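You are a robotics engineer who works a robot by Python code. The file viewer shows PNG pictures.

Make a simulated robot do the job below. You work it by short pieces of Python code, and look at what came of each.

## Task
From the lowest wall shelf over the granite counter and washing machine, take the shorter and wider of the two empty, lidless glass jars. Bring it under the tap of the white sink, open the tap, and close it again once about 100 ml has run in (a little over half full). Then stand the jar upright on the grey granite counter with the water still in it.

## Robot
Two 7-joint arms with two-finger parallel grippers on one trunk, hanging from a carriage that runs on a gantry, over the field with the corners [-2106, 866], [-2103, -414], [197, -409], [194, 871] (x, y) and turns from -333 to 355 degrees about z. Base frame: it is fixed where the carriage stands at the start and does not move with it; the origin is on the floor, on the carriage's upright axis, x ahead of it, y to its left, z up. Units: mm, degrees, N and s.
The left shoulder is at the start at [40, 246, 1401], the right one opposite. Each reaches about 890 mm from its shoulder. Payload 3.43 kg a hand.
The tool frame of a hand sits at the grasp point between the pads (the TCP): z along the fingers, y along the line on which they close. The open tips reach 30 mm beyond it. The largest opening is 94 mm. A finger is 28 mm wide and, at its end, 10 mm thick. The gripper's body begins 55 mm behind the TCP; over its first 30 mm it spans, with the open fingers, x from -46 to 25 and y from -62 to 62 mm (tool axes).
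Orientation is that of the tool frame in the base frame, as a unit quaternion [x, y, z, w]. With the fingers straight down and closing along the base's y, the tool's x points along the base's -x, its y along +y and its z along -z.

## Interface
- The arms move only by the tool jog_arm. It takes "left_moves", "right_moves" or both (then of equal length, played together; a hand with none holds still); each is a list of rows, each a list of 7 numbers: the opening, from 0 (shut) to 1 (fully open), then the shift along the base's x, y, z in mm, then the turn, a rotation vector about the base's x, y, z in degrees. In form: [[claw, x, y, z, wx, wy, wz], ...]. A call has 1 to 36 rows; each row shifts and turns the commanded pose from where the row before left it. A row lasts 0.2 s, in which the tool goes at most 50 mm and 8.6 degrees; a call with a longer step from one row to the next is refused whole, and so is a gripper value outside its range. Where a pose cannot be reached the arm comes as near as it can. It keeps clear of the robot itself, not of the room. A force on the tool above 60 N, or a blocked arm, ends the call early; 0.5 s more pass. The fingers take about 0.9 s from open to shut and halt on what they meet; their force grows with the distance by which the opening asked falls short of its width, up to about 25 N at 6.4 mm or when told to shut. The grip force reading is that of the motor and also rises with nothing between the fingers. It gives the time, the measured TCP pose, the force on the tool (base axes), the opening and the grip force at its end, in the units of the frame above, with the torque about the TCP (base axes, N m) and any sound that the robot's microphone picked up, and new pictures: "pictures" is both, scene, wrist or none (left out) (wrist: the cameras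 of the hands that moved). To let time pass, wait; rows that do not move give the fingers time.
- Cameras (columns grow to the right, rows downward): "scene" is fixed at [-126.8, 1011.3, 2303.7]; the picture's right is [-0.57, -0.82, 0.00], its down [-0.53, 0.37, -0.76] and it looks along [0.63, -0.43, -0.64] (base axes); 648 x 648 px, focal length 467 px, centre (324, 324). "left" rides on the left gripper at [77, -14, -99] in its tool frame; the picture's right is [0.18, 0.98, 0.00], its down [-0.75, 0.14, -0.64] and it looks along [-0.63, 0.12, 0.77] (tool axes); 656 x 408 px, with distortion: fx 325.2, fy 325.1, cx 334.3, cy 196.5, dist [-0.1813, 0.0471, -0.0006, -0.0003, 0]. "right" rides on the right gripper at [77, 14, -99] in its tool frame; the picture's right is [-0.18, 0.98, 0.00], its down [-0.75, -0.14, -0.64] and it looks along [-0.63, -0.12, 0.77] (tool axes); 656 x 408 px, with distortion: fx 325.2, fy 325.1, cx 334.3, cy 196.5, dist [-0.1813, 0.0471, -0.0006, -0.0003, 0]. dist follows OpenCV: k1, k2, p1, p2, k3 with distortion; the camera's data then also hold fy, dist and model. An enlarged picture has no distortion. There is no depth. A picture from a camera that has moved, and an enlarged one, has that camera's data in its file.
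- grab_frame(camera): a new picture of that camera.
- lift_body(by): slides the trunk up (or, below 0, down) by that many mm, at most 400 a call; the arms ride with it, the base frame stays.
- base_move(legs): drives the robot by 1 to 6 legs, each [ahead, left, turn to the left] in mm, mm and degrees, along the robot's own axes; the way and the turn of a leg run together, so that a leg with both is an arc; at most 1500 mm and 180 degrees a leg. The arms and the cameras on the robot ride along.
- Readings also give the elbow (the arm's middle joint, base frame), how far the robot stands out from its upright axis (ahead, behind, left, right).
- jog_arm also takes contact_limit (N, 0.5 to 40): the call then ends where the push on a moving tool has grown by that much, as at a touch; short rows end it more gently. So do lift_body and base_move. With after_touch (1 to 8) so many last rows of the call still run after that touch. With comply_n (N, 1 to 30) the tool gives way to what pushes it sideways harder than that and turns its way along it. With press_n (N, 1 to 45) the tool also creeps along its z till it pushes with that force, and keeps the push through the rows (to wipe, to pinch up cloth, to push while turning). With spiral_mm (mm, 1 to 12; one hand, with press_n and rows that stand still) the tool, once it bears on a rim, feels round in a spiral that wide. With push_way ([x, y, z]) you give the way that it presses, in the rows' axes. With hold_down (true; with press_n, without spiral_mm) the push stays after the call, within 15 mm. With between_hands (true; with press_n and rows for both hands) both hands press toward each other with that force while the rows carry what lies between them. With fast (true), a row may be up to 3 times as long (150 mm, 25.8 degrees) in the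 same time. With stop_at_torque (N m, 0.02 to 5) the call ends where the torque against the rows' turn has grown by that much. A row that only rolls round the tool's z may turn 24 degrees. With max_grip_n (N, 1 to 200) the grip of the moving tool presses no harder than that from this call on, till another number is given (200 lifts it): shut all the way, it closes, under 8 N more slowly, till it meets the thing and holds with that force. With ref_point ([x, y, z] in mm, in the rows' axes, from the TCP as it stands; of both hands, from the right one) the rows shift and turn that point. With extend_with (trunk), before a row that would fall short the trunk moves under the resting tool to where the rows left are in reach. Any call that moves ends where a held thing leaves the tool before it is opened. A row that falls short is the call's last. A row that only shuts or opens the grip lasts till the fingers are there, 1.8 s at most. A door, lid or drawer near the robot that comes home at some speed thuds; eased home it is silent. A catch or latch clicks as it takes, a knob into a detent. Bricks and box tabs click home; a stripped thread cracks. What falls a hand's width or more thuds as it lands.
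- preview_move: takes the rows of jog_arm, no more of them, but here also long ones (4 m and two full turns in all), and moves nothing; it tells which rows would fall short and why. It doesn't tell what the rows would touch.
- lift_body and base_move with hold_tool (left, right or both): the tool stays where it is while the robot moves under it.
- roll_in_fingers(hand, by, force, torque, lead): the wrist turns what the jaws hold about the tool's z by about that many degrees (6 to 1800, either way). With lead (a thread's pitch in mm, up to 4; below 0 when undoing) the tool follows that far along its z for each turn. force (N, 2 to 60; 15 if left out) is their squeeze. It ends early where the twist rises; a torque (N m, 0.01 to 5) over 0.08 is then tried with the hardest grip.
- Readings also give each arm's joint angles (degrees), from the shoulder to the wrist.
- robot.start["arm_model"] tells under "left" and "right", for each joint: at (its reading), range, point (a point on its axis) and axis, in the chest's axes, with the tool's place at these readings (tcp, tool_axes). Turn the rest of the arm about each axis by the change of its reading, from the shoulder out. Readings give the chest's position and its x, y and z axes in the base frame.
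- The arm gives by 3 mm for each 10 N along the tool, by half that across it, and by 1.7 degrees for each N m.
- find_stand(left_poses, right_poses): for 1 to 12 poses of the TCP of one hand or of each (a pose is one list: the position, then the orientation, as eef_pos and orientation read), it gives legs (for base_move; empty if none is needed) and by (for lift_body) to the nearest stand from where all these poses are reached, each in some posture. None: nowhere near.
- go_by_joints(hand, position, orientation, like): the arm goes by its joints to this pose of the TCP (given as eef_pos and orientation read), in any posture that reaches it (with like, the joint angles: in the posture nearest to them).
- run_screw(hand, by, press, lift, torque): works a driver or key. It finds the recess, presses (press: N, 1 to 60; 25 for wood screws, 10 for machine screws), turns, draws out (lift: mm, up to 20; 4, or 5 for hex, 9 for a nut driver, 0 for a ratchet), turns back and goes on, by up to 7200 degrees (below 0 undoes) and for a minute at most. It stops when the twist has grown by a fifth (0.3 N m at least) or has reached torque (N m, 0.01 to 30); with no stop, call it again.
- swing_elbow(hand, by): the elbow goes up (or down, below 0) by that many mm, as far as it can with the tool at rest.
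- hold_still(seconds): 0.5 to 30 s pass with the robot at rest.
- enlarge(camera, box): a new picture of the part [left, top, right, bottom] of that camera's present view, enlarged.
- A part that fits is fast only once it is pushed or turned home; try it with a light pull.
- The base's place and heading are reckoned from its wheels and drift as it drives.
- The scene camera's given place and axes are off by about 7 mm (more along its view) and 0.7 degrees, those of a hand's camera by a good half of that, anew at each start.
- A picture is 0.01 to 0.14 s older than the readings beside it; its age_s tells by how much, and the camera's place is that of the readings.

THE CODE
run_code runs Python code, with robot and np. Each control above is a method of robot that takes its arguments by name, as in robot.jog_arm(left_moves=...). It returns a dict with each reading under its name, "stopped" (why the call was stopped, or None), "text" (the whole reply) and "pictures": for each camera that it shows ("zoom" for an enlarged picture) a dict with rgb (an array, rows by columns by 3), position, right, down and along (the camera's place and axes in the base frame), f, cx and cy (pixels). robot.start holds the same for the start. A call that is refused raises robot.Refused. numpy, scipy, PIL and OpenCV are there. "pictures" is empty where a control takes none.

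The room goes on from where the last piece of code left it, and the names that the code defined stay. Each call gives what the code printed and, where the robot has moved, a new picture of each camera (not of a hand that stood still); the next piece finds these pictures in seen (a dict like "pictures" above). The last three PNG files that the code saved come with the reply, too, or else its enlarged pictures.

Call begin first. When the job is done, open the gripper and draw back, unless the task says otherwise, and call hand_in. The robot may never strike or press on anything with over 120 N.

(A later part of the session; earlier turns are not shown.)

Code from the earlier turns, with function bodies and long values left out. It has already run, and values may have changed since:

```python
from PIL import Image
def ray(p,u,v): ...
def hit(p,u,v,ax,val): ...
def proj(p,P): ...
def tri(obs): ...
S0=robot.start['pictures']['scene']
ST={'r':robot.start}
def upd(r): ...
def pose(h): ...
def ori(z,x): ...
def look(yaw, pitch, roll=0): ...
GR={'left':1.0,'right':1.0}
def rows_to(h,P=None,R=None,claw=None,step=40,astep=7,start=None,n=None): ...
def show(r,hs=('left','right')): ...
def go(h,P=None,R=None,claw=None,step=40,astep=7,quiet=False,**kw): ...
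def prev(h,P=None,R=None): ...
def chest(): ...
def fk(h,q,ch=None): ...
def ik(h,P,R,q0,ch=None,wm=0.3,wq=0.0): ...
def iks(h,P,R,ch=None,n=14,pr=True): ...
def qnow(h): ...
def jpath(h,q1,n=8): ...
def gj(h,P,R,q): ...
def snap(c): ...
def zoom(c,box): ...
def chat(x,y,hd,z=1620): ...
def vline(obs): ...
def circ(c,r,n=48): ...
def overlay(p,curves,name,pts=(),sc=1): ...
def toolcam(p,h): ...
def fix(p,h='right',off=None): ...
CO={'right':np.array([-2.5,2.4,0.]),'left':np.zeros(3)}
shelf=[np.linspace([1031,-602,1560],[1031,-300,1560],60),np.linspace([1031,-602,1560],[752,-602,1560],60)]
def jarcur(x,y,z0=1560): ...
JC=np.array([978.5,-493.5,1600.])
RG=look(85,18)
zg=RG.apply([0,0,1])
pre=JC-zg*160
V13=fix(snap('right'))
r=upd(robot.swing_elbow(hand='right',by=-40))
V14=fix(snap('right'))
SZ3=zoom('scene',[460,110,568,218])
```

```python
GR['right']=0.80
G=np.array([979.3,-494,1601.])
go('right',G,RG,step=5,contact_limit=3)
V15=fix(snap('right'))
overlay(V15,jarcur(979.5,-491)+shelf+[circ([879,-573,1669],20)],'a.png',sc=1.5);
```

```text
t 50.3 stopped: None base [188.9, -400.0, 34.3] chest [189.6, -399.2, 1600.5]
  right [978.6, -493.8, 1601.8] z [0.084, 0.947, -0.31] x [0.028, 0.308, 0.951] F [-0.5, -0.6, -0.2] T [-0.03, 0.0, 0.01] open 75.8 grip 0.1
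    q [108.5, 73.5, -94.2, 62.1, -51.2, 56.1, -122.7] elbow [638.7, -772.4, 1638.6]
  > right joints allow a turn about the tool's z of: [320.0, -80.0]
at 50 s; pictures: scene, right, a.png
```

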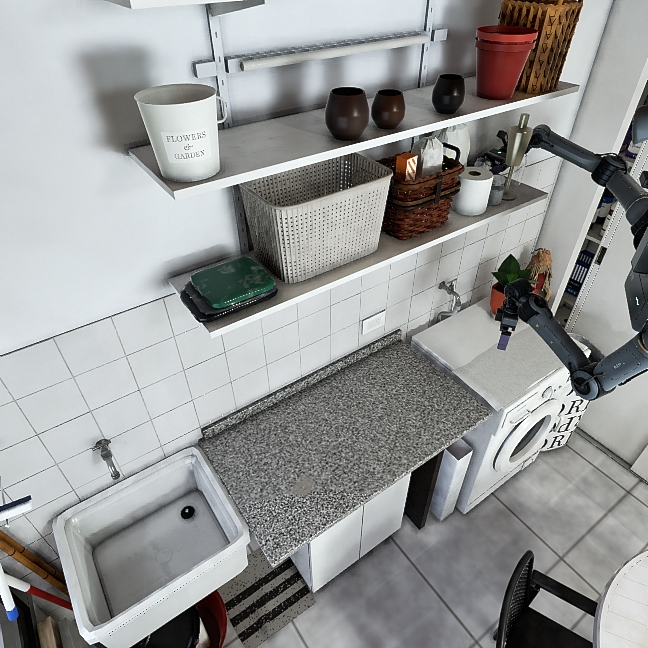

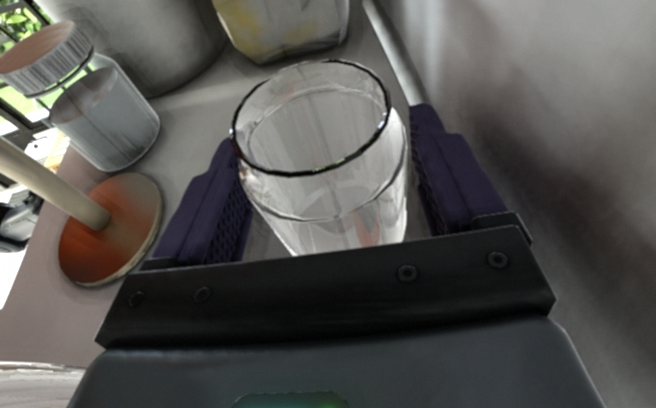

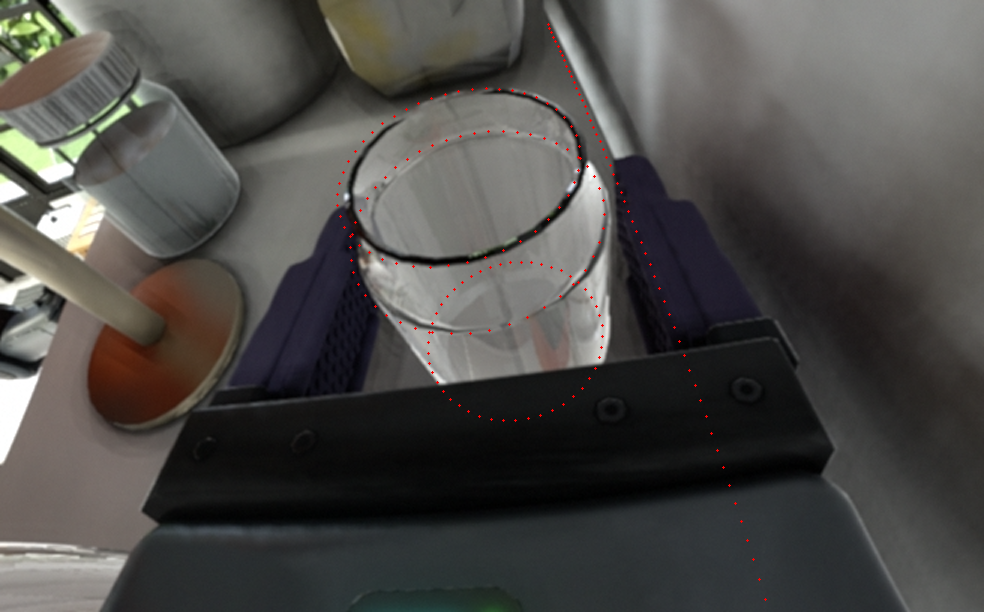

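```python
r=upd(robot.hold_still(seconds=2)); F_empty=r['right_contact_force']; print(F_empty, r['right_wrist_torque'])
r=upd(robot.jog_arm(right_moves=[[0.8,0.8,0,0,0,0,0],[0.72,0,0,0,0,0,0],[0.68,0,0,0,0,0,0],[0.64,0,0,0,0,0,0],[0.6,0,0,0,0,0,0],[0.5,0,0,0,0,0,0],[0,0,0,0,0,0,0],[0,0,0,0,0,0,0]],max_grip_n=20)); show(r,('right',))
GR['right']=0.0
GP,GRot=pose('right')
go('right',GP+[0,0,15],step=4)
r=upd(robot.hold_still(seconds=2)); show(r,('right',))
```

```text
[-0.4, 0.7, -0.7] [0.02, 0.0, 0.0]
t 54.5 stopped: None base [188.8, -400.0, 34.3] chest [189.5, -399.3, 1600.5]
  right [979.0, -493.5, 1601.8] z [0.087, 0.948, -0.307] x [0.028, 0.305, 0.952] F [-1.6, 0.4, -0.1] T [0.0, -0.02, -0.03] open 63.3 grip 19.1
    q [108.5, 73.4, -94.2, 62.0, -51.2, 56.2, -122.7] elbow [637.5, -774.7, 1634.1]
  > right joints allow a turn about the tool's z of: [320.0, -80.0]
t 55.6 stopped: None base [188.8, -400.0, 34.3] chest [189.6, -399.3, 1600.5]
  right [978.5, -493.3, 1617.0] z [0.087, 0.947, -0.31] x [0.029, 0.308, 0.951] F [-0.2, -0.2, -0.7] T [-0.02, -0.01, -0.01] open 63.3 grip 18.6
    q [111.2, 72.3, -95.3, 60.2, -53.7, 56.6, -123.6] elbow [640.8, -769.1, 1646.0]
  > right joints allow a turn about the tool's z of: [320.0, -80.0]
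t 57.6 stopped: None base [188.9, -400.0, 34.3] chest [189.5, -399.3, 1600.5]
  right [978.5, -493.1, 1616.8] z [0.087, 0.947, -0.31] x [0.029, 0.308, 0.951] F [0.3, -0.5, -1.1] T [0.01, 0.01, 0.02] open 63.3 grip 18.2
    q [111.2, 72.3, -95.3, 60.2, -53.7, 56.6, -123.6] elbow [640.8, -769.1, 1646.0]
at 58 s; pictures: scene, right
```

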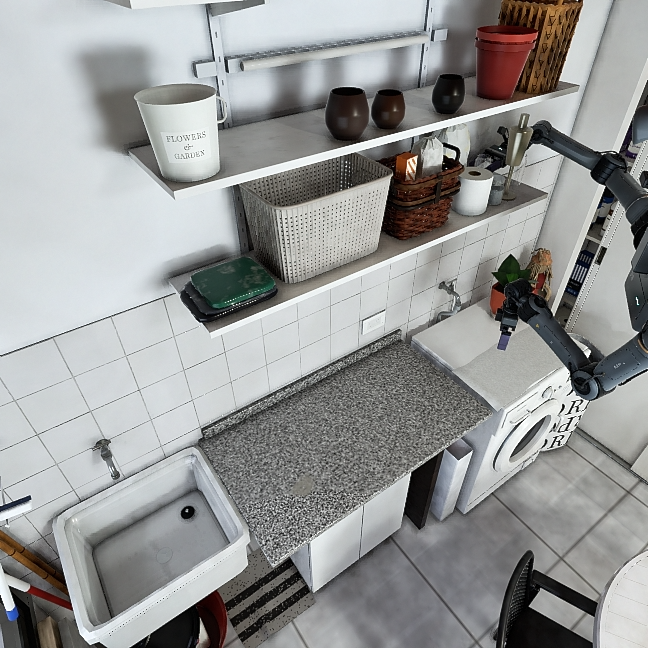

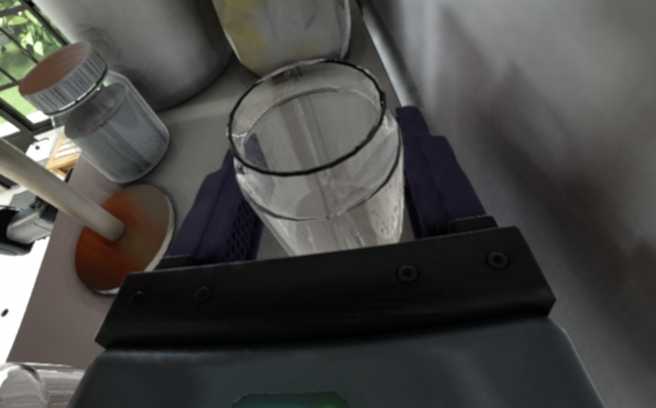

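```python
Zg=fix(zoom('right',[200,40,460,270])); Image.fromarray(Zg['rgb']).save('a.png')
W1=(np.array([968,-620,1635.]),look(83,18)); W2=(np.array([945,-690,1640.]),look(65,18)); W3=(np.array([800,-740,1640.]),look(45,18))
rows=rows_to('right',*W1,step=10)+rows_to('right',*W2,start=W1,step=12,astep=3)+rows_to('right',*W3,start=W2,step=20,astep=3)
print(len(rows)); print(robot.preview_move(right_moves=rows)['text'])
go('right',*W1,step=8,contact_limit=5)
```

```text
28
every row is in reach
t 63.2 stopped: None base [188.8, -400.0, 34.3] chest [188.6, -398.9, 1600.8]
  right [968.1, -619.2, 1635.0] z [0.111, 0.945, -0.308] x [0.037, 0.306, 0.951] F [0.4, 0.4, -1.0] T [0.03, -0.02, 0.01] open 63.3 grip 19.1
    q [137.3, 70.1, -131.6, 43.7, -67.2, 76.7, -142.3] elbow [627.4, -776.7, 1686.5]
  > right joints allow a turn about the tool's z of: [330.0, -50.0]
at 63 s; pictures: scene, right, a.png
```

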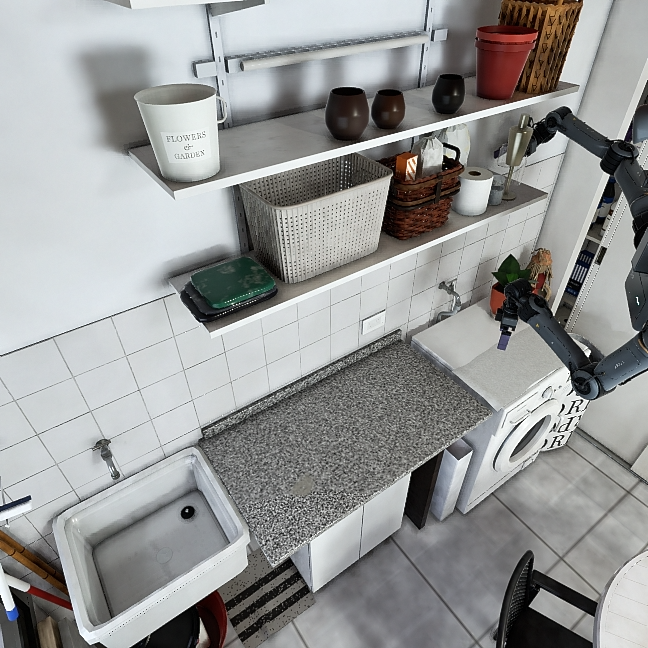

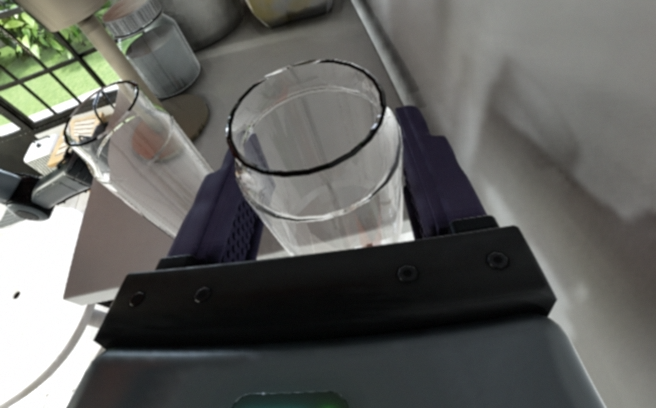

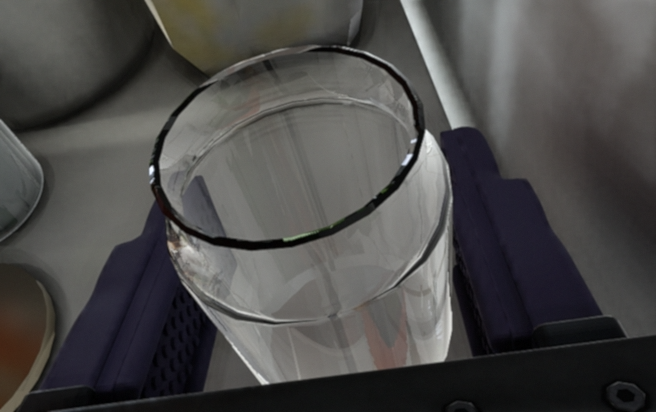

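```python
go('right',*W2,step=12,astep=3,quiet=True)
go('right',*W3,step=20,astep=3)
W4=(np.array([660,-640,1480.]),look(40,18))
prev('right',*W4)
```

```text
t 67.0 stopped: None base [188.9, -400.0, 34.3] chest [189.0, -399.3, 1599.1]
  right [799.3, -739.0, 1639.3] z [0.672, 0.673, -0.309] x [0.218, 0.219, 0.951] F [-0.2, 0.3, -1.4] T [0.02, -0.01, 0.03] open 63.3 grip 19.2
    q [124.9, 123.7, -72.9, 109.0, -71.4, 23.9, -103.2] elbow [411.2, -906.8, 1513.1]
  > right joints allow a turn about the tool's z of: [270.0, -70.0]
right hand would fall short: row 2, 3 (row 2: joint 2, 5 at its end (1 is at the shoulder); short by 3.0 mm and 0.0 degrees; the last pose is in reach with the trunk moved by -200.0 mm; with extend_with the robot looks for a place from which the rows are in reach)
at 67 s; pictures: scene, right
```

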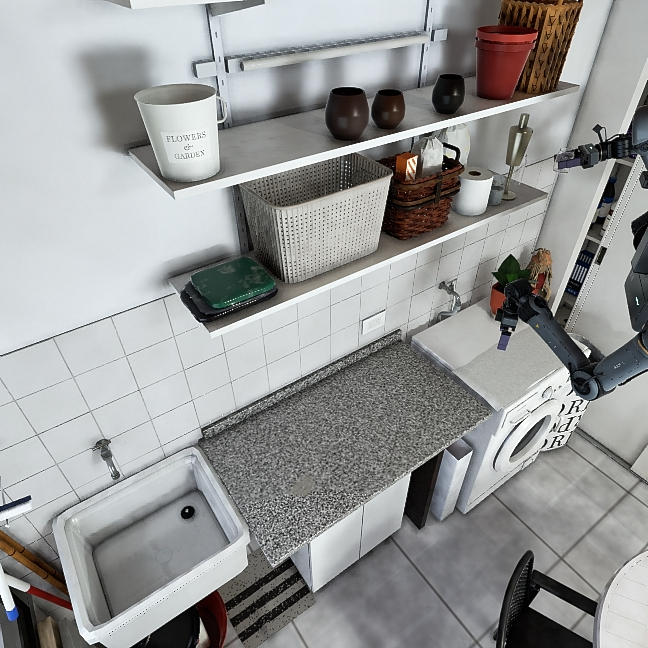

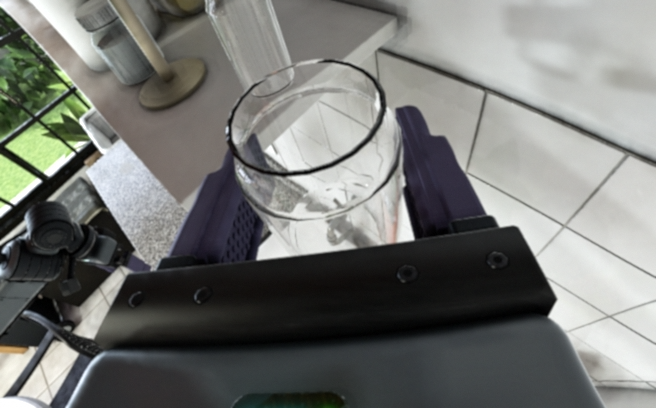

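```python
def leg_to(x,y,hd=None,frm=None):
    bx,by,bh=frm if frm else ST['r']['robot x, y, heading']
    a=np.radians(bh);dx,dy=x-bx,y-by
    L=[[float(dx*np.cos(a)+dy*np.sin(a)),float(-dx*np.sin(a)+dy*np.cos(a)),0.0]]
    if hd is not None and abs(hd-bh)>0.5: L.append([0,0,float(hd-bh)])
    return L
legs=leg_to(0,-400)+leg_to(0,100,0,frm=(0,-400,34.3)); print(legs)
r=upd(robot.base_move(legs=legs)); show(r)
W5=(np.array([500,-250,1450.]),look(20,18))
prev('right',*W5)
```

```text
[[-156.0499678302498, 106.45007064430725, 0.0], [281.7630244687857, 413.04914724788193, 0.0], [0, 0, -34.3]]
t 72.8 stopped: None base [9.0, 104.9, 0.3] chest [9.4, 105.7, 1599.0]
  left [398.3, 47.0, 1199.1] z [0.0, 0.0, -1.0] x [-1.0, -0.004, -0.0] F [-0.1, 0.4, -0.1] T [0.0, 0.02, -0.03] open 94.2 grip 0.0
    q [12.3, -8.7, -42.5, 97.7, 5.1, -112.7, 38.5] elbow [143.6, 280.7, 1281.1]
  right [326.0, -516.1, 1639.3] z [0.934, 0.184, -0.307] x [0.301, 0.06, 0.952] F [0.5, 0.8, -1.2] T [0.01, 0.0, 0.0] open 63.3 grip 18.4
    q [124.9, 123.7, -72.9, 109.0, -71.5, 23.9, -103.2] elbow [-83.9, -435.6, 1513.4]
every row is in reach
at 73 s; pictures: scene, right, left
```

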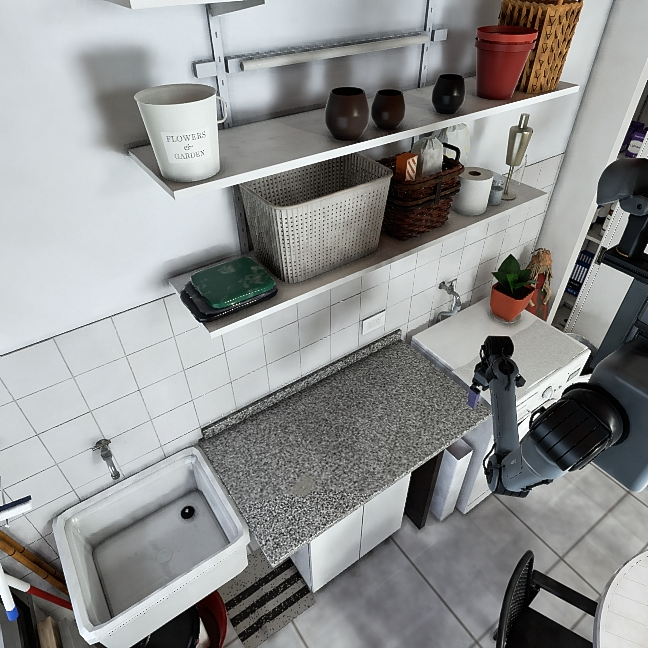

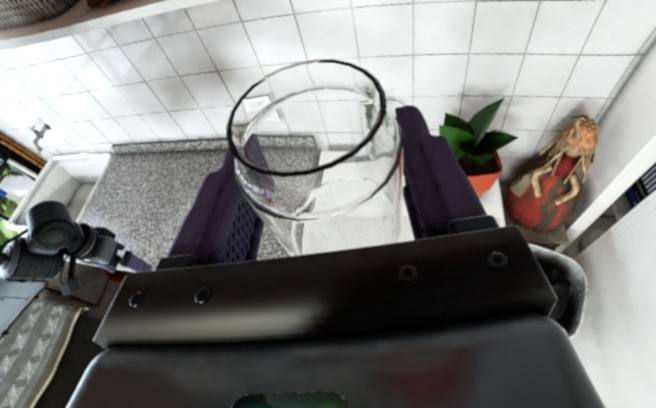

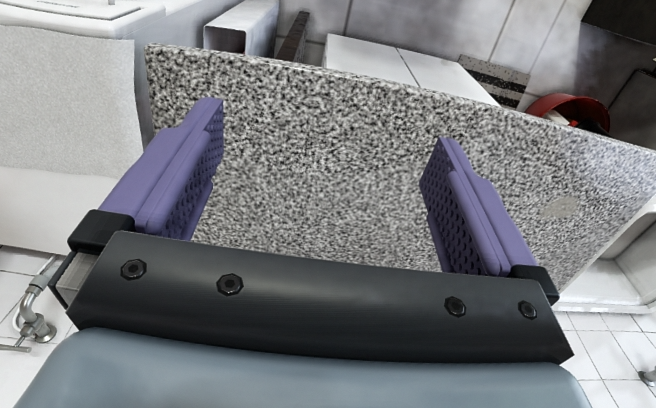

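```python
go('right',[500,-270,1450.],look(20,18),step=25,astep=3)
PL=np.array([500,350,1350.]);RL=look(0,25)
o=iks('left',PL,RL,n=16)
jpath('left',o[0][0])
```

```text
t 76.2 stopped: None base [9.0, 104.9, 0.3] chest [10.7, 104.7, 1600.0]
  right [497.8, -269.7, 1449.6] z [0.893, 0.323, -0.313] x [0.295, 0.107, 0.95] F [0.5, -0.7, -1.3] T [0.0, 0.01, 0.0] open 63.3 grip 18.9
    q [129.3, 109.2, -134.8, 130.6, -18.9, -10.6, -101.1] elbow [-3.8, -466.7, 1526.6]
  > right joints allow a turn about the tool's z of: [280.0, -70.0]
  q [  41.1   68.2  -78.3  134.8   28.5  -62.  -120.2] margin 9 elbow [ 154.9  654.7 1488.1] wrist [ 327.8  350.  1430.3]
  q [  23.3   64.6  -58.5  134.8   26.5  -61.2 -126.9] margin 9 elbow [ 130.7  645.9 1450.8] wrist [ 327.8  350.  1430.3]
  q [   7.9   57.   -40.4  134.9   23.3  -60.2 -135.6] margin 9 elbow [ 100.1  624.4 1403.8] wrist [ 327.8  350.  1430.3]
  q [-62.6 133.7  16.2 134.7  31.6 -66.9 -76.9] margin 3 elbow [ 276.3  590.7 1683.9] wrist [ 327.8  350.  1430.3]
  q [-12.3 -10.2   4.  135.1  -3.5 -57.5 172. ] margin 0 elbow [   9.2  292.9 1267.3] wrist [ 327.8  350.  1430.3]
  tcp [ 397.7   46.1 1198.3] wrist [ 398.    45.8 1388.3] elbow [ 142.7  279.3 1280.7] cam [ 320.8   45.7 1297.4]
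  tcp [ 438.6   92.4 1202.6] wrist [ 395.5   84.  1387.5] elbow [ 165.5  341.9 1280.2] cam [ 347.   118.5 1284.2]
  tcp [ 471.8  138.1 1216.3] wrist [ 390.7  124.2 1387.6] elbow [ 184.6  405.1 1292.3] cam [ 381.8  188.5 1287.6]
  tcp [ 495.9  182.6 1236.5] wrist [ 383.9  167.  1389.2] elbow [ 197.6  466.7 1316.2] cam [ 418.   248.6 1309.3]
  tcp [ 510.4  226.2 1261. ] wrist [ 374.9  212.1 1393.4] elbow [ 202.3  524.4 1350.1] cam [ 447.   294.  1345.3]
  tcp [ 515.5  268.9 1288.4] wrist [ 363.   258.9 1401.3] elbow [ 197.3  576.2 1391.9] cam [ 462.1  323.7 1387.8]
  tcp [ 511.7  310.4 1318. ] wrist [ 347.5  305.5 1413.5] elbow [ 181.5  620.2 1438.9] cam [ 460.5  340.6 1428.5]
  tcp [ 500.  350. 1350.] wrist [ 327.8  350.  1430.3] elbow [ 154.9  654.7 1488.1] cam [ 442.8  350.  1461.6]
at 76 s; pictures: scene, right
```

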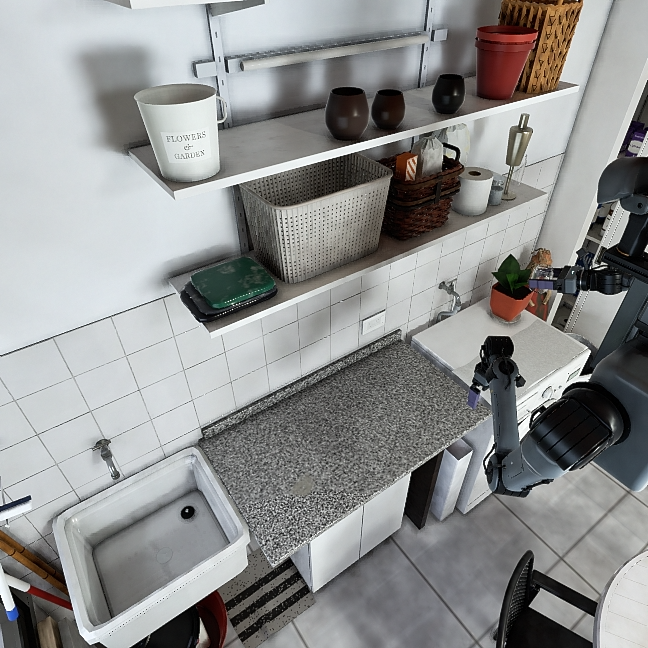

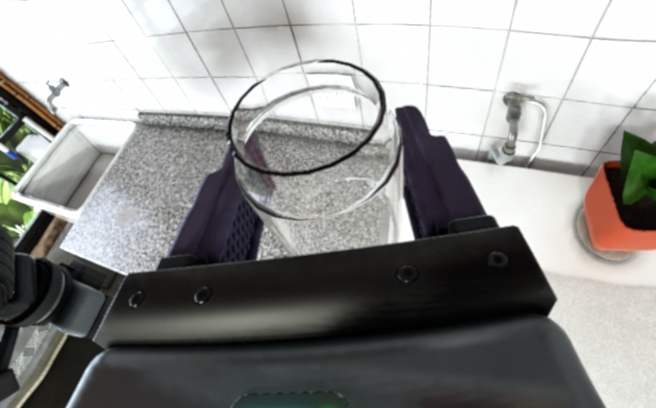

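```python
PL=np.array([540,420,1350.]);RL=look(10,20)
q,e,m=ik('left',PL,RL,np.array([30,60,-65,125,25,-55,-120.]),wq=0.02);print(q,e,m)
gj('left',PL,RL,q)
go('left',[480,560,1380],look(60,0))
VL1=snap('left')
```

```text
[  30.4   67.1  -65.6  126.6   36.5  -59.2 -125.8] 0.01443517835184516 17.437930187409705
t 79.9 stopped: None base [9.0, 104.9, 0.3] chest [10.6, 105.6, 1598.0]
  left [540.1, 419.0, 1350.4] z [0.925, 0.165, -0.343] x [0.337, 0.062, 0.939] F [-0.3, -0.1, 0.2] T [0.01, 0.0, 0.01] open 94.2 grip 0.0
    q [30.7, 67.2, -65.6, 126.8, 36.0, -59.4, -125.4] elbow [139.3, 651.6, 1468.5]
t 80.9 stopped: None base [9.0, 105.0, 0.3] chest [10.1, 105.0, 1599.4]
  left [523.1, 463.4, 1356.9] z [0.875, 0.42, -0.239] x [0.229, 0.076, 0.97] F [1.0, 0.3, -0.6] T [0.0, 0.01, 0.01] open 94.2 grip 0.1
    q [22.9, 53.1, -61.9, 123.1, 83.6, -57.3, -172.0] elbow [149.3, 606.9, 1400.7]
  > left hand out of reach, approached as far as the arm can: row 3 (row 3: joint 5, 7 at its end (1 is at the shoulder); short by 9.0 mm and 4.0 degrees)
  > left joints allow a turn about the tool's z of: [0.0, -360.0]
at 81 s; pictures: scene, left
```

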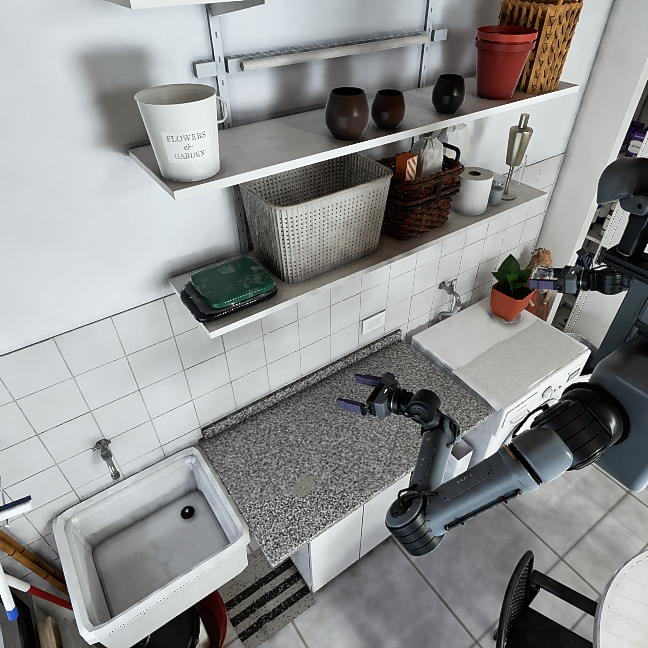

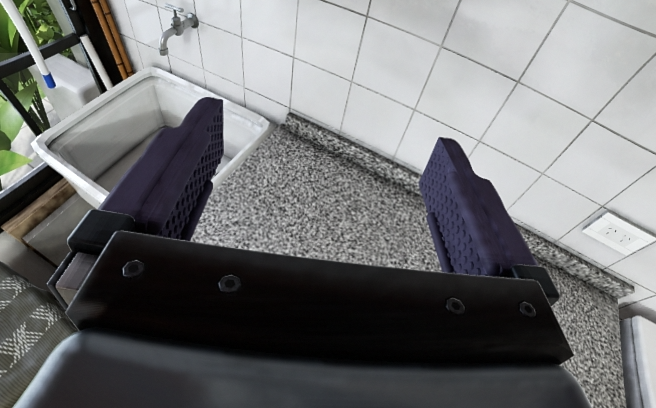

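```python
ZL1=zoom('left',[130,0,230,70])
go('left',[560,400,1350],look(5,5),quiet=True)
r=upd(robot.base_move(legs=[[-10,300,0],[0,0,65]])); show(r)
VL2=snap('left')
```

```text
t 87.0 stopped: None base [-4.1, 404.0, 66.1] chest [-3.2, 402.5, 1598.6]
  left [-47.2, 1023.8, 1352.8] z [0.323, 0.942, -0.087] x [0.033, 0.081, 0.996] F [-0.3, -0.2, -0.3] T [-0.01, -0.03, 0.01] open 94.2 grip 0.0
    q [23.5, 58.4, -64.2, 119.4, 54.2, -39.0, -144.0] elbow [-424.2, 734.1, 1416.9]
  right [541.2, 692.0, 1452.1] z [0.072, 0.946, -0.315] x [0.025, 0.314, 0.949] F [-0.1, 0.4, -1.7] T [-0.01, -0.02, 0.01] open 63.3 grip 18.5
    q [129.4, 109.4, -134.2, 130.8, -19.6, -10.6, -100.7] elbow [515.0, 154.3, 1524.4]
at 87 s; pictures: scene, right, left, 104_zoom.png
```

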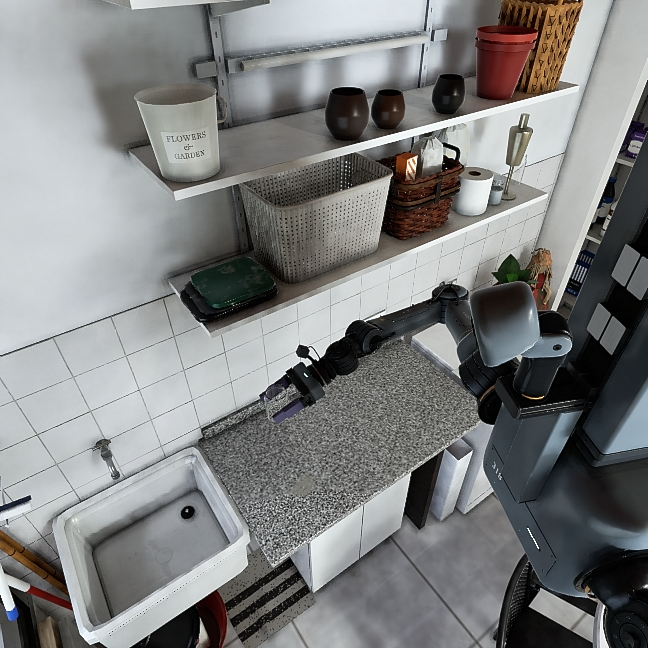

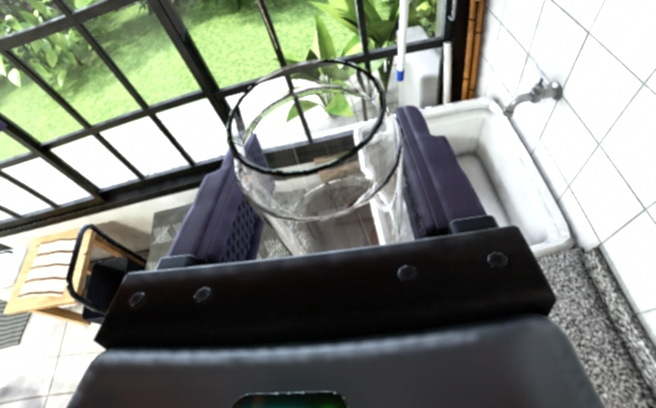

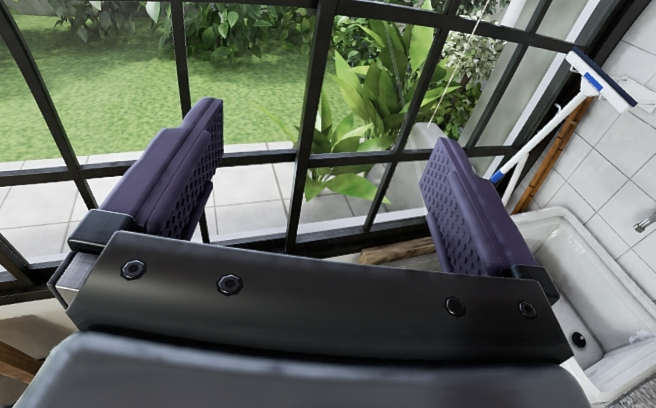

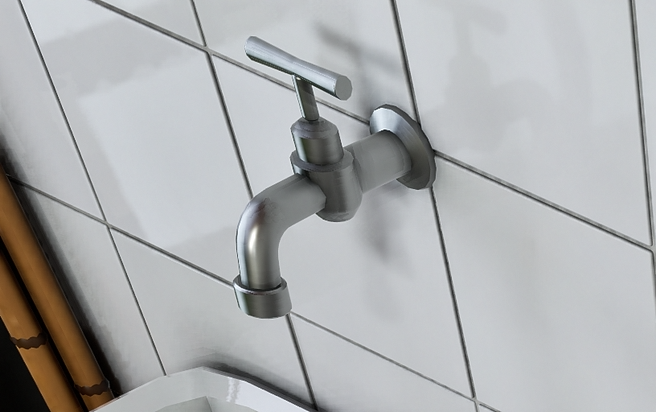

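```python
VR2=fix(snap('right'))
ZR2=fix(zoom('right',[490,60,580,130])); Image.fromarray(ZR2['rgb']).save('a.png')
ST_=zoom('scene',[55,405,163,513]); Image.fromarray(ST_['rgb']).save('b.png')
def zt(u,v): return (50+u*140/648,410+v*140/648)
print('bar right end',tri([(ZL1,343,87),(S0,*zt(280,145))]))
print('bar left end',tri([(ZL1,250,47),(S0,*zt(197,183))]))
print('spout',tri([(ZL1,265,306),(S0,*zt(305,308))]))
print('flange',tri([(ZL1,403,147),(S0,*zt(245,163))]))
print('mop blue',tri([(VL2,496,178),(VR2,401,76)]),tri([(VL2,496,178),(S0,12,614)]))
print('sink back left corner',tri([(VL1,150,68),(S0,54,520)]))
print('sink front left corner',tri([(VL1,33,143),(S0,88,644)]))
print('counter back left',tri([(VL1,281,125),(S0,198,442)]))
print('window floor',hit(VL2,290,255,2,0),hit(VR2,100,213,2,0))
print('window corner',vline([(VL2,600,60),(VR2,462,50)]))
```

```text
bar right end (array([ 959.5, 1059.6, 1111.3]), array([7.1, 7.1]))
bar left end (array([ 957. , 1112.5, 1113.3]), array([6.2, 6.2]))
spout (array([ 902.7, 1086.8, 1016.5]), array([6.9, 6.9]))
flange (array([1007.7, 1085.3, 1059.1]), array([9., 9.]))
mop blue (array([ 765.2, 1471.1,  859.3]), array([2.4, 2.4])) (array([ 732.3, 1449. ,  884.7]), array([2.5, 2.5]))
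sink back left corner (array([ 995.6, 1308.2,  843.3]), array([8.6, 8.6]))
sink front left corner (array([ 580.8, 1306.6,  842.3]), array([14.9, 14.9]))
counter back left (array([1007.3,  803.5,  850.8]), array([6.9, 6.9]))
window floor [ 235. 1870.    0.] [-1298.1  1892.      0. ]
window corner [ 992.5 1523.5]
at 87 s; pictures: a.png, b.png
```

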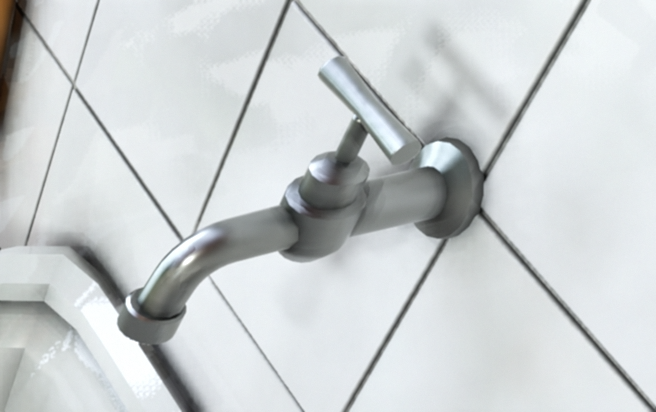

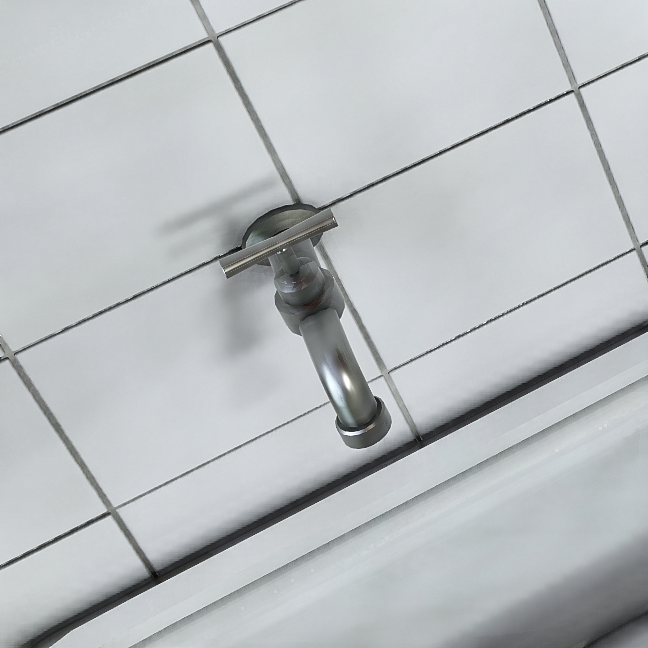

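```python
print('mullion',vline([(VL2,322,50),(VR2,185,50)]), vline([(VL2,296,200),(VR2,215,95)]))
print('tap',tri([(ZL1,343,87),(ZR2,402,155)]),tri([(ZL1,250,47),(ZR2,330,66)]),tri([(ZL1,265,306),(ZR2,148,325)]))
Hc=np.array([970,1088,1108.]); Sp=np.array([910,1088,1012.])
for ch in [(190,860,0,1350),(190,860,-10,1350),(190,860,-10,1250)]:
    c=chat(*ch); print('==',ch)
    for yaw in (35,50):
        o=iks('right',Sp+[0,0,-65],look(yaw,18),c,n=5,pr=False); print(' R',yaw,[(x[0].round().tolist(),round(x[2])) for x in o[:1]])
    for yaw,pit in [(0,90),(0,70),(0,55),(20,55),(-20,55),(0,30)]:
        R=look(yaw,pit)
        o=iks('left',Hc-R.apply([0,0,18]),R,c,n=5,pr=False); print(' L',yaw,pit,[(x[0].round().tolist(),round(x[2])) for x in o[:1]])
```

```text
mullion [ 126.4 1551.1] [ 126. 1574.]
tap (array([ 952.7, 1043.5, 1123.8]), array([0., 0.])) (array([ 952.4, 1097.4, 1124.1]), array([1., 1.])) (array([ 901.6, 1073.7, 1028.5]), array([1.8, 1.8]))
== (190, 860, 0, 1350)
 R 35 []
 R 50 []
 L 0 90 []
 L 0 70 [([74.0, 6.0, -11.0, 26.0, -51.0, -74.0, -129.0], 24)]
 L 0 55 [([90.0, 24.0, -90.0, 53.0, -58.0, -16.0, -66.0], 26)]
 L 20 55 [([65.0, 13.0, -30.0, 51.0, -52.0, -72.0, -93.0], 32)]
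 L -20 55 [([90.0, 27.0, -91.0, 51.0, -54.0, -2.0, -86.0], 30)]
 L 0 30 [([76.0, 39.0, -85.0, 79.0, -25.0, -38.0, -78.0], 59)]
== (190, 860, -10, 1350)
 R 35 []
 R 50 []
 L 0 90 [([79.0, 11.0, 4.0, 16.0, -18.0, -95.0, -164.0], 8)]
 L 0 70 [([60.0, 5.0, -3.0, 51.0, 59.0, -93.0, 130.0], 22)]
 L 0 55 [([49.0, -1.0, 6.0, 71.0, 55.0, -80.0, 128.0], 22)]
 L 20 55 [([50.0, 19.0, -8.0, 69.0, -50.0, -85.0, -103.0], 30)]
 L -20 55 [([51.0, -4.0, 19.0, 70.0, 46.0, -86.0, 108.0], 19)]
 L 0 30 [([55.0, 52.0, -57.0, 90.0, -26.0, -46.0, -89.0], 54)]
== (190, 860, -10, 1250)
 R 35 []
 R 50 []
 L 0 90 [([88.0, 10.0, 3.0, 14.0, -12.0, -102.0, -169.0], 3)]
 L 0 70 [([111.0, 24.0, -119.0, 43.0, -72.0, 18.0, -59.0], 12)]
 L 0 55 [([108.0, 41.0, -105.0, 69.0, -65.0, -8.0, -52.0], 19)]
 L 20 55 [([57.0, 12.0, 1.0, 71.0, -46.0, -99.0, -116.0], 16)]
 L -20 55 [([101.0, 45.0, -91.0, 66.0, -64.0, -3.0, -79.0], 20)]
 L 0 30 [([83.0, 55.0, -78.0, 92.0, -44.0, -41.0, -66.0], 40)]
at 87 s; pictures: none, as the robot has not moved
```

```python
r=upd(robot.lift_body(by=-200))
r=upd(robot.base_move(legs=[[0,0,-61]]+leg_to(185,855,frm=(-4,404,5.1)))); show(r)
VL3=snap('left')
```

```text
t 95.7 stopped: None base [193.9, 858.6, 4.5] chest [194.3, 859.0, 1399.2]
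  left [718.6, 1196.3, 1151.9] z [0.982, 0.168, -0.089] x [0.089, 0.009, 0.996] F [0.4, 0.2, -0.4] T [-0.03, 0.0, -0.01] open 94.2 grip 0.1
    q [23.6, 58.3, -64.3, 119.4, 54.4, -39.0, -144.0] elbow [284.1, 1386.7, 1218.3]
  right [708.5, 520.6, 1251.3] z [0.866, 0.39, -0.313] x [0.285, 0.128, 0.95] F [-0.1, 0.0, -1.8] T [-0.01, -0.02, 0.0] open 63.3 grip 19.5
    q [129.2, 109.3, -134.1, 130.8, -19.5, -10.6, -100.6] elbow [221.0, 284.8, 1324.6]
at 96 s; pictures: scene, right, left
```

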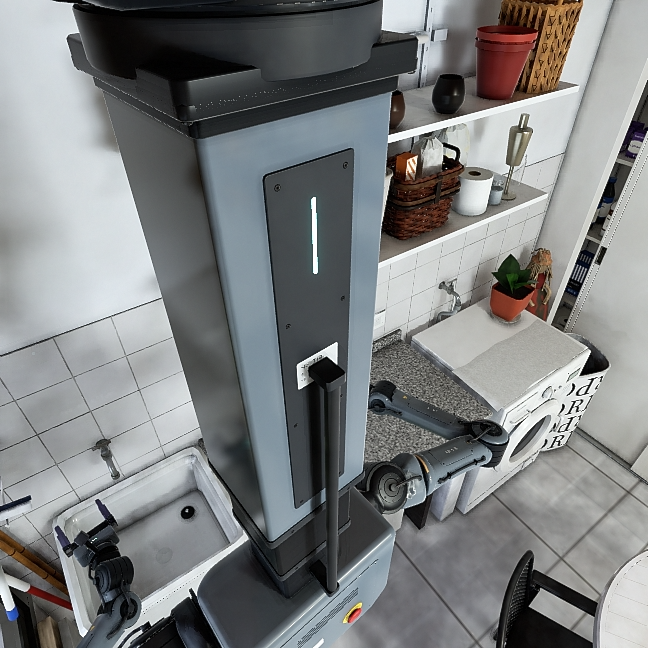

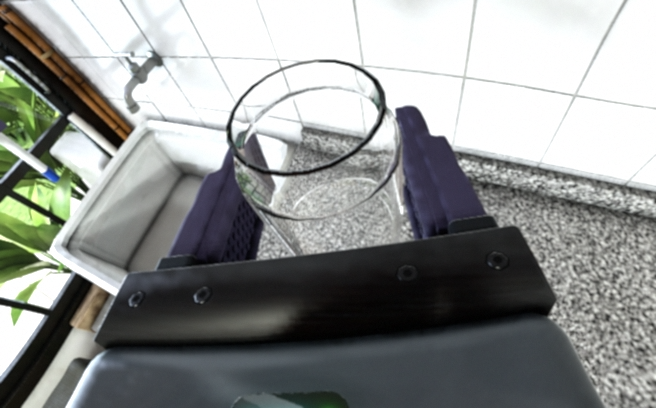

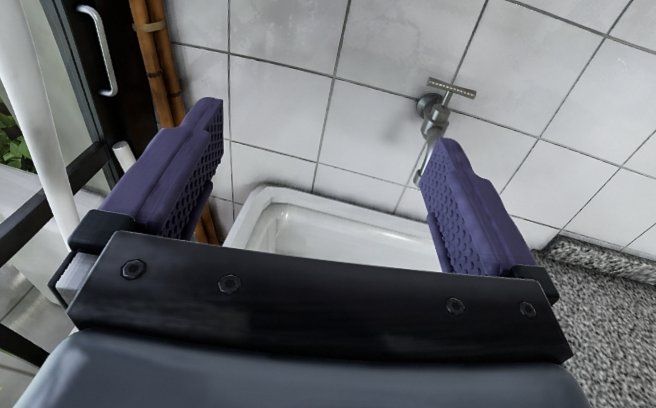

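```python
TL=toolcam(VL3,'left'); print(TL['position'])
ZF=toolcam(zoom('left',[170,80,490,240]),'left'); Image.fromarray(ZF['rgb']).save('c.png')
for n,uv in dict(openL=(223,99),openLb=(222,150),openR=(440,138),openRb=(420,178)).items():
    print(n,hit(TL,*uv,2,30))
ZA=zoom('left',[385,65,505,195]); PA=pose('left'); Image.fromarray(ZA['rgb']).save('a.png')
prev('left',[800,1030,1140],look(15,5))
go('left',[800,1030,1140],look(15,5),step=25)
VL4=snap('left')
```

```text
[  77.5  -15.1 -100.4]
openL [ 15.3 -52.4  30. ]
openLb [-11.1 -53.3  30. ]
openR [14.1 46.5 30. ]
openRb [-9.8 45.  30. ]
every row is in reach
t 97.8 stopped: None base [194.1, 859.0, 4.5] chest [194.2, 858.4, 1398.7]
  left [798.4, 1030.4, 1141.5] z [0.963, 0.259, -0.081] x [0.079, 0.02, 0.997] F [-0.4, -0.4, -1.3] T [0.03, -0.04, -0.04] open 94.2 grip 0.0
    q [33.0, 19.8, -68.2, 96.0, 70.3, -41.2, -169.2] elbow [393.0, 1208.9, 1130.7]
  > left joints allow a turn about the tool's z of: [10.0, -210.0]
at 98 s; pictures: scene, left, c.png, a.png
```

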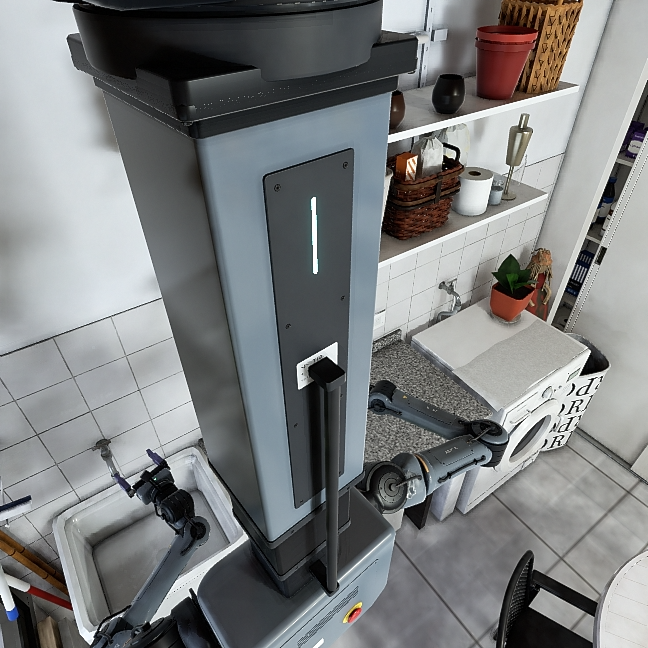

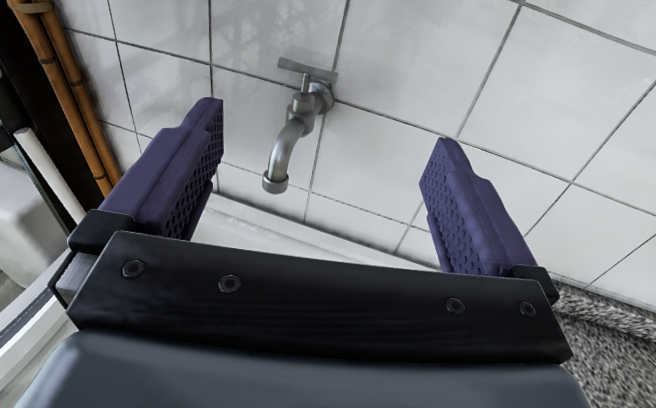

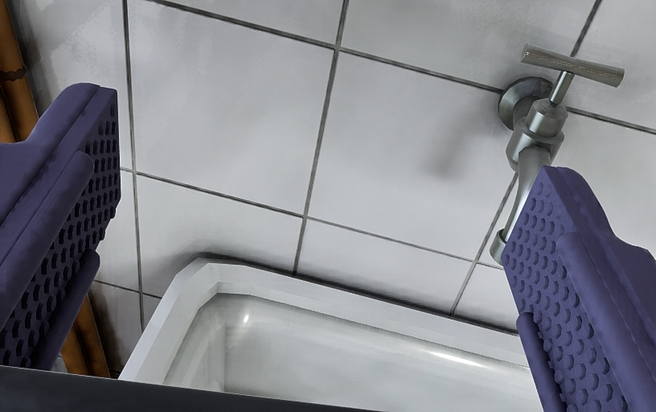

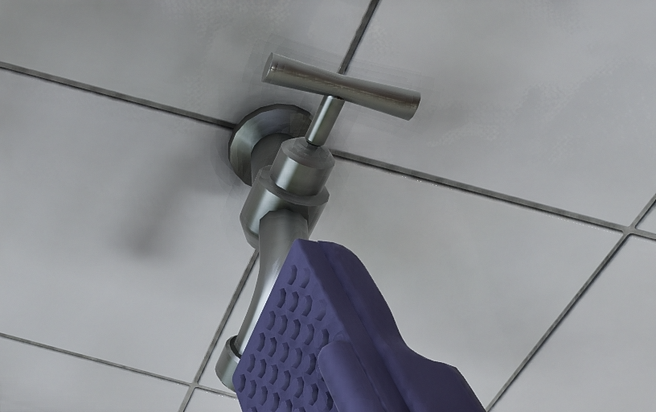

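```python
CO['left']=np.array([-2.0,3.2,0.])
ZA=dict(ZA); ZA['position']=ZA['position']+PA[1].apply(CO['left'])
VL3=dict(VL3); VL3['position']=VL3['position']+PA[1].apply(CO['left'])
VL4=fix(VL4,'left')
ZB=fix(zoom('left',[240,45,370,205]),'left'); Image.fromarray(ZB['rgb']).save('a.png')
prev('left',[830,1150,1110],look(-20,-5))
go('left',[830,1150,1110],look(-20,-5),step=25)
VL5=fix(snap('left'),'left')
c=proj(VL5,[970,1090,1070]); print(c)
ZC=fix(zoom('left',[c[0]-80,max(0,c[1]-90),c[0]+80,c[1]+90]),'left'); Image.fromarray(ZC['rgb']).save('b.png')
```

```text
every row is in reach
t 99.5 stopped: None base [194.1, 858.9, 4.5] chest [194.3, 858.2, 1398.7]
  left [830.8, 1149.2, 1107.3] z [0.937, -0.34, 0.078] x [-0.072, 0.029, 0.997] F [-0.3, 0.3, -1.3] T [-0.02, -0.02, 0.01] open 94.2 grip 0.1
    q [35.2, 48.7, -66.2, 87.1, 28.0, 3.1, -121.2] elbow [347.6, 1356.1, 1202.3]
  > left joints allow a turn about the tool's z of: [60.0, -360.0]
[329.  122.8]
at 100 s; pictures: scene, left, a.png, b.png
```

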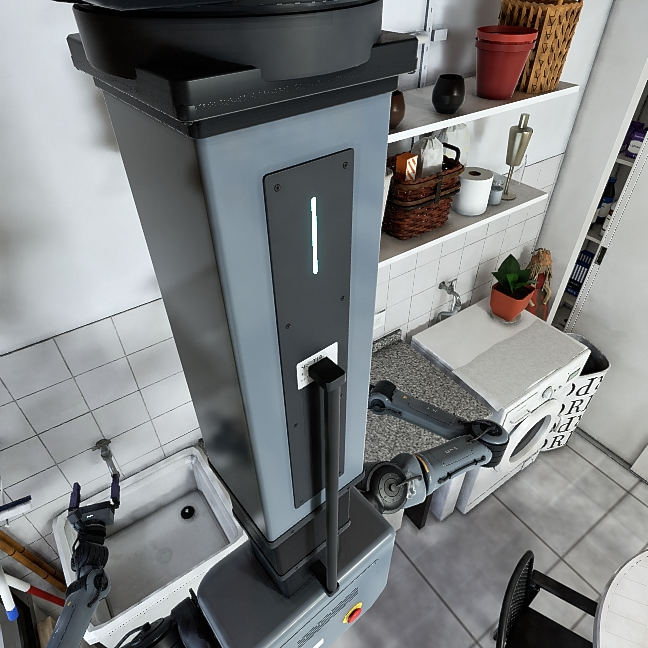

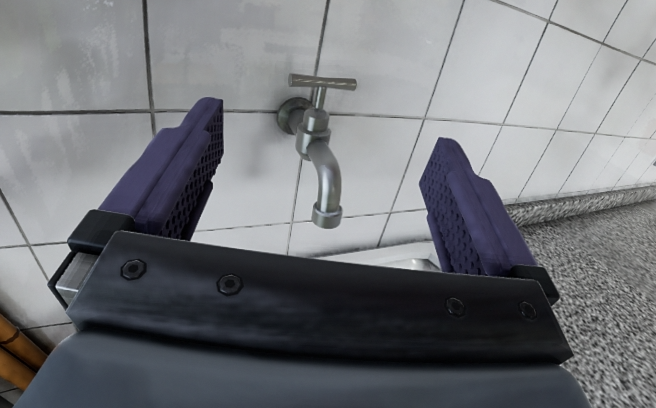

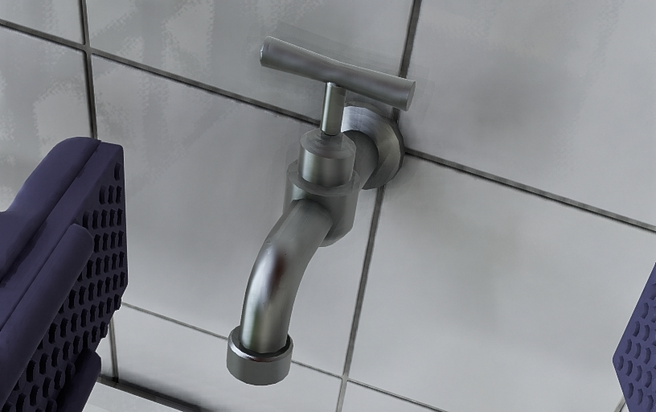

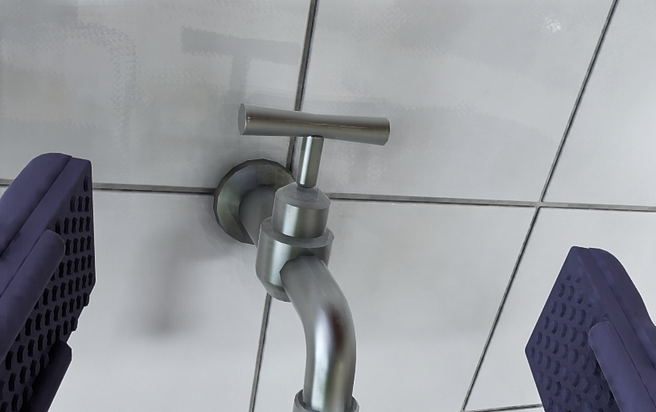

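```python
ZD=fix(zoom('left',[290,180,365,245]),'left'); Image.fromarray(ZD['rgb']).save('a.png')
bl=tri([(ZA,268,67),(ZB,264,52),(ZC,242,119)]);br=tri([(ZA,416,106),(ZB,411,95),(ZC,387,132)])
print('bar',bl,br,np.linalg.norm(bl[0]-br[0]))
print('stem base',tri([(ZA,314,142),(ZB,330,131),(ZC,305,185)]))
print('tile x',tri([(ZB,87,49),(VL5,152,110),(VL3,335,77)]))
print('tile x2',tri([(ZA,629,231),(ZC,541,204),(VL4,456,138)]))
print('spout ring top',tri([(ZB,260,343),(VL5,327,209)]))
print('spout bottom',tri([(ZB,258,367),(VL5,326,220)]))
print('sink rim back left',tri([(VL3,262,185),(S0,56,517)]), hit(VL3,262,185,0,1030))
```

```text
bar (array([ 980.7, 1125.4, 1100.7]), array([0.4, 0.6, 0.6])) (array([ 980.3, 1068.6, 1100.9]), array([0.9, 0.3, 0.7])) 56.74475928437456
stem base (array([ 982.3, 1097.3, 1077.1]), array([0.5, 0.2, 0.5]))
tile x (array([1037.3, 1235.3, 1051.2]), array([0.7, 1. , 0.5]))
tile x2 (array([1038.5,  933.9, 1049.7]), array([1.9, 1.2, 0.8]))
spout ring top (array([ 924.6, 1097.5, 1013.3]), array([0.3, 0.3]))
spout bottom (array([ 922.9, 1096.9, 1002.3]), array([0.5, 0.5]))
sink rim back left (array([ 904.4, 1281.5,  954.4]), array([3.8, 3.8])) [1030.  1327.3  823.9]
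at 100 s; pictures: a.png
```

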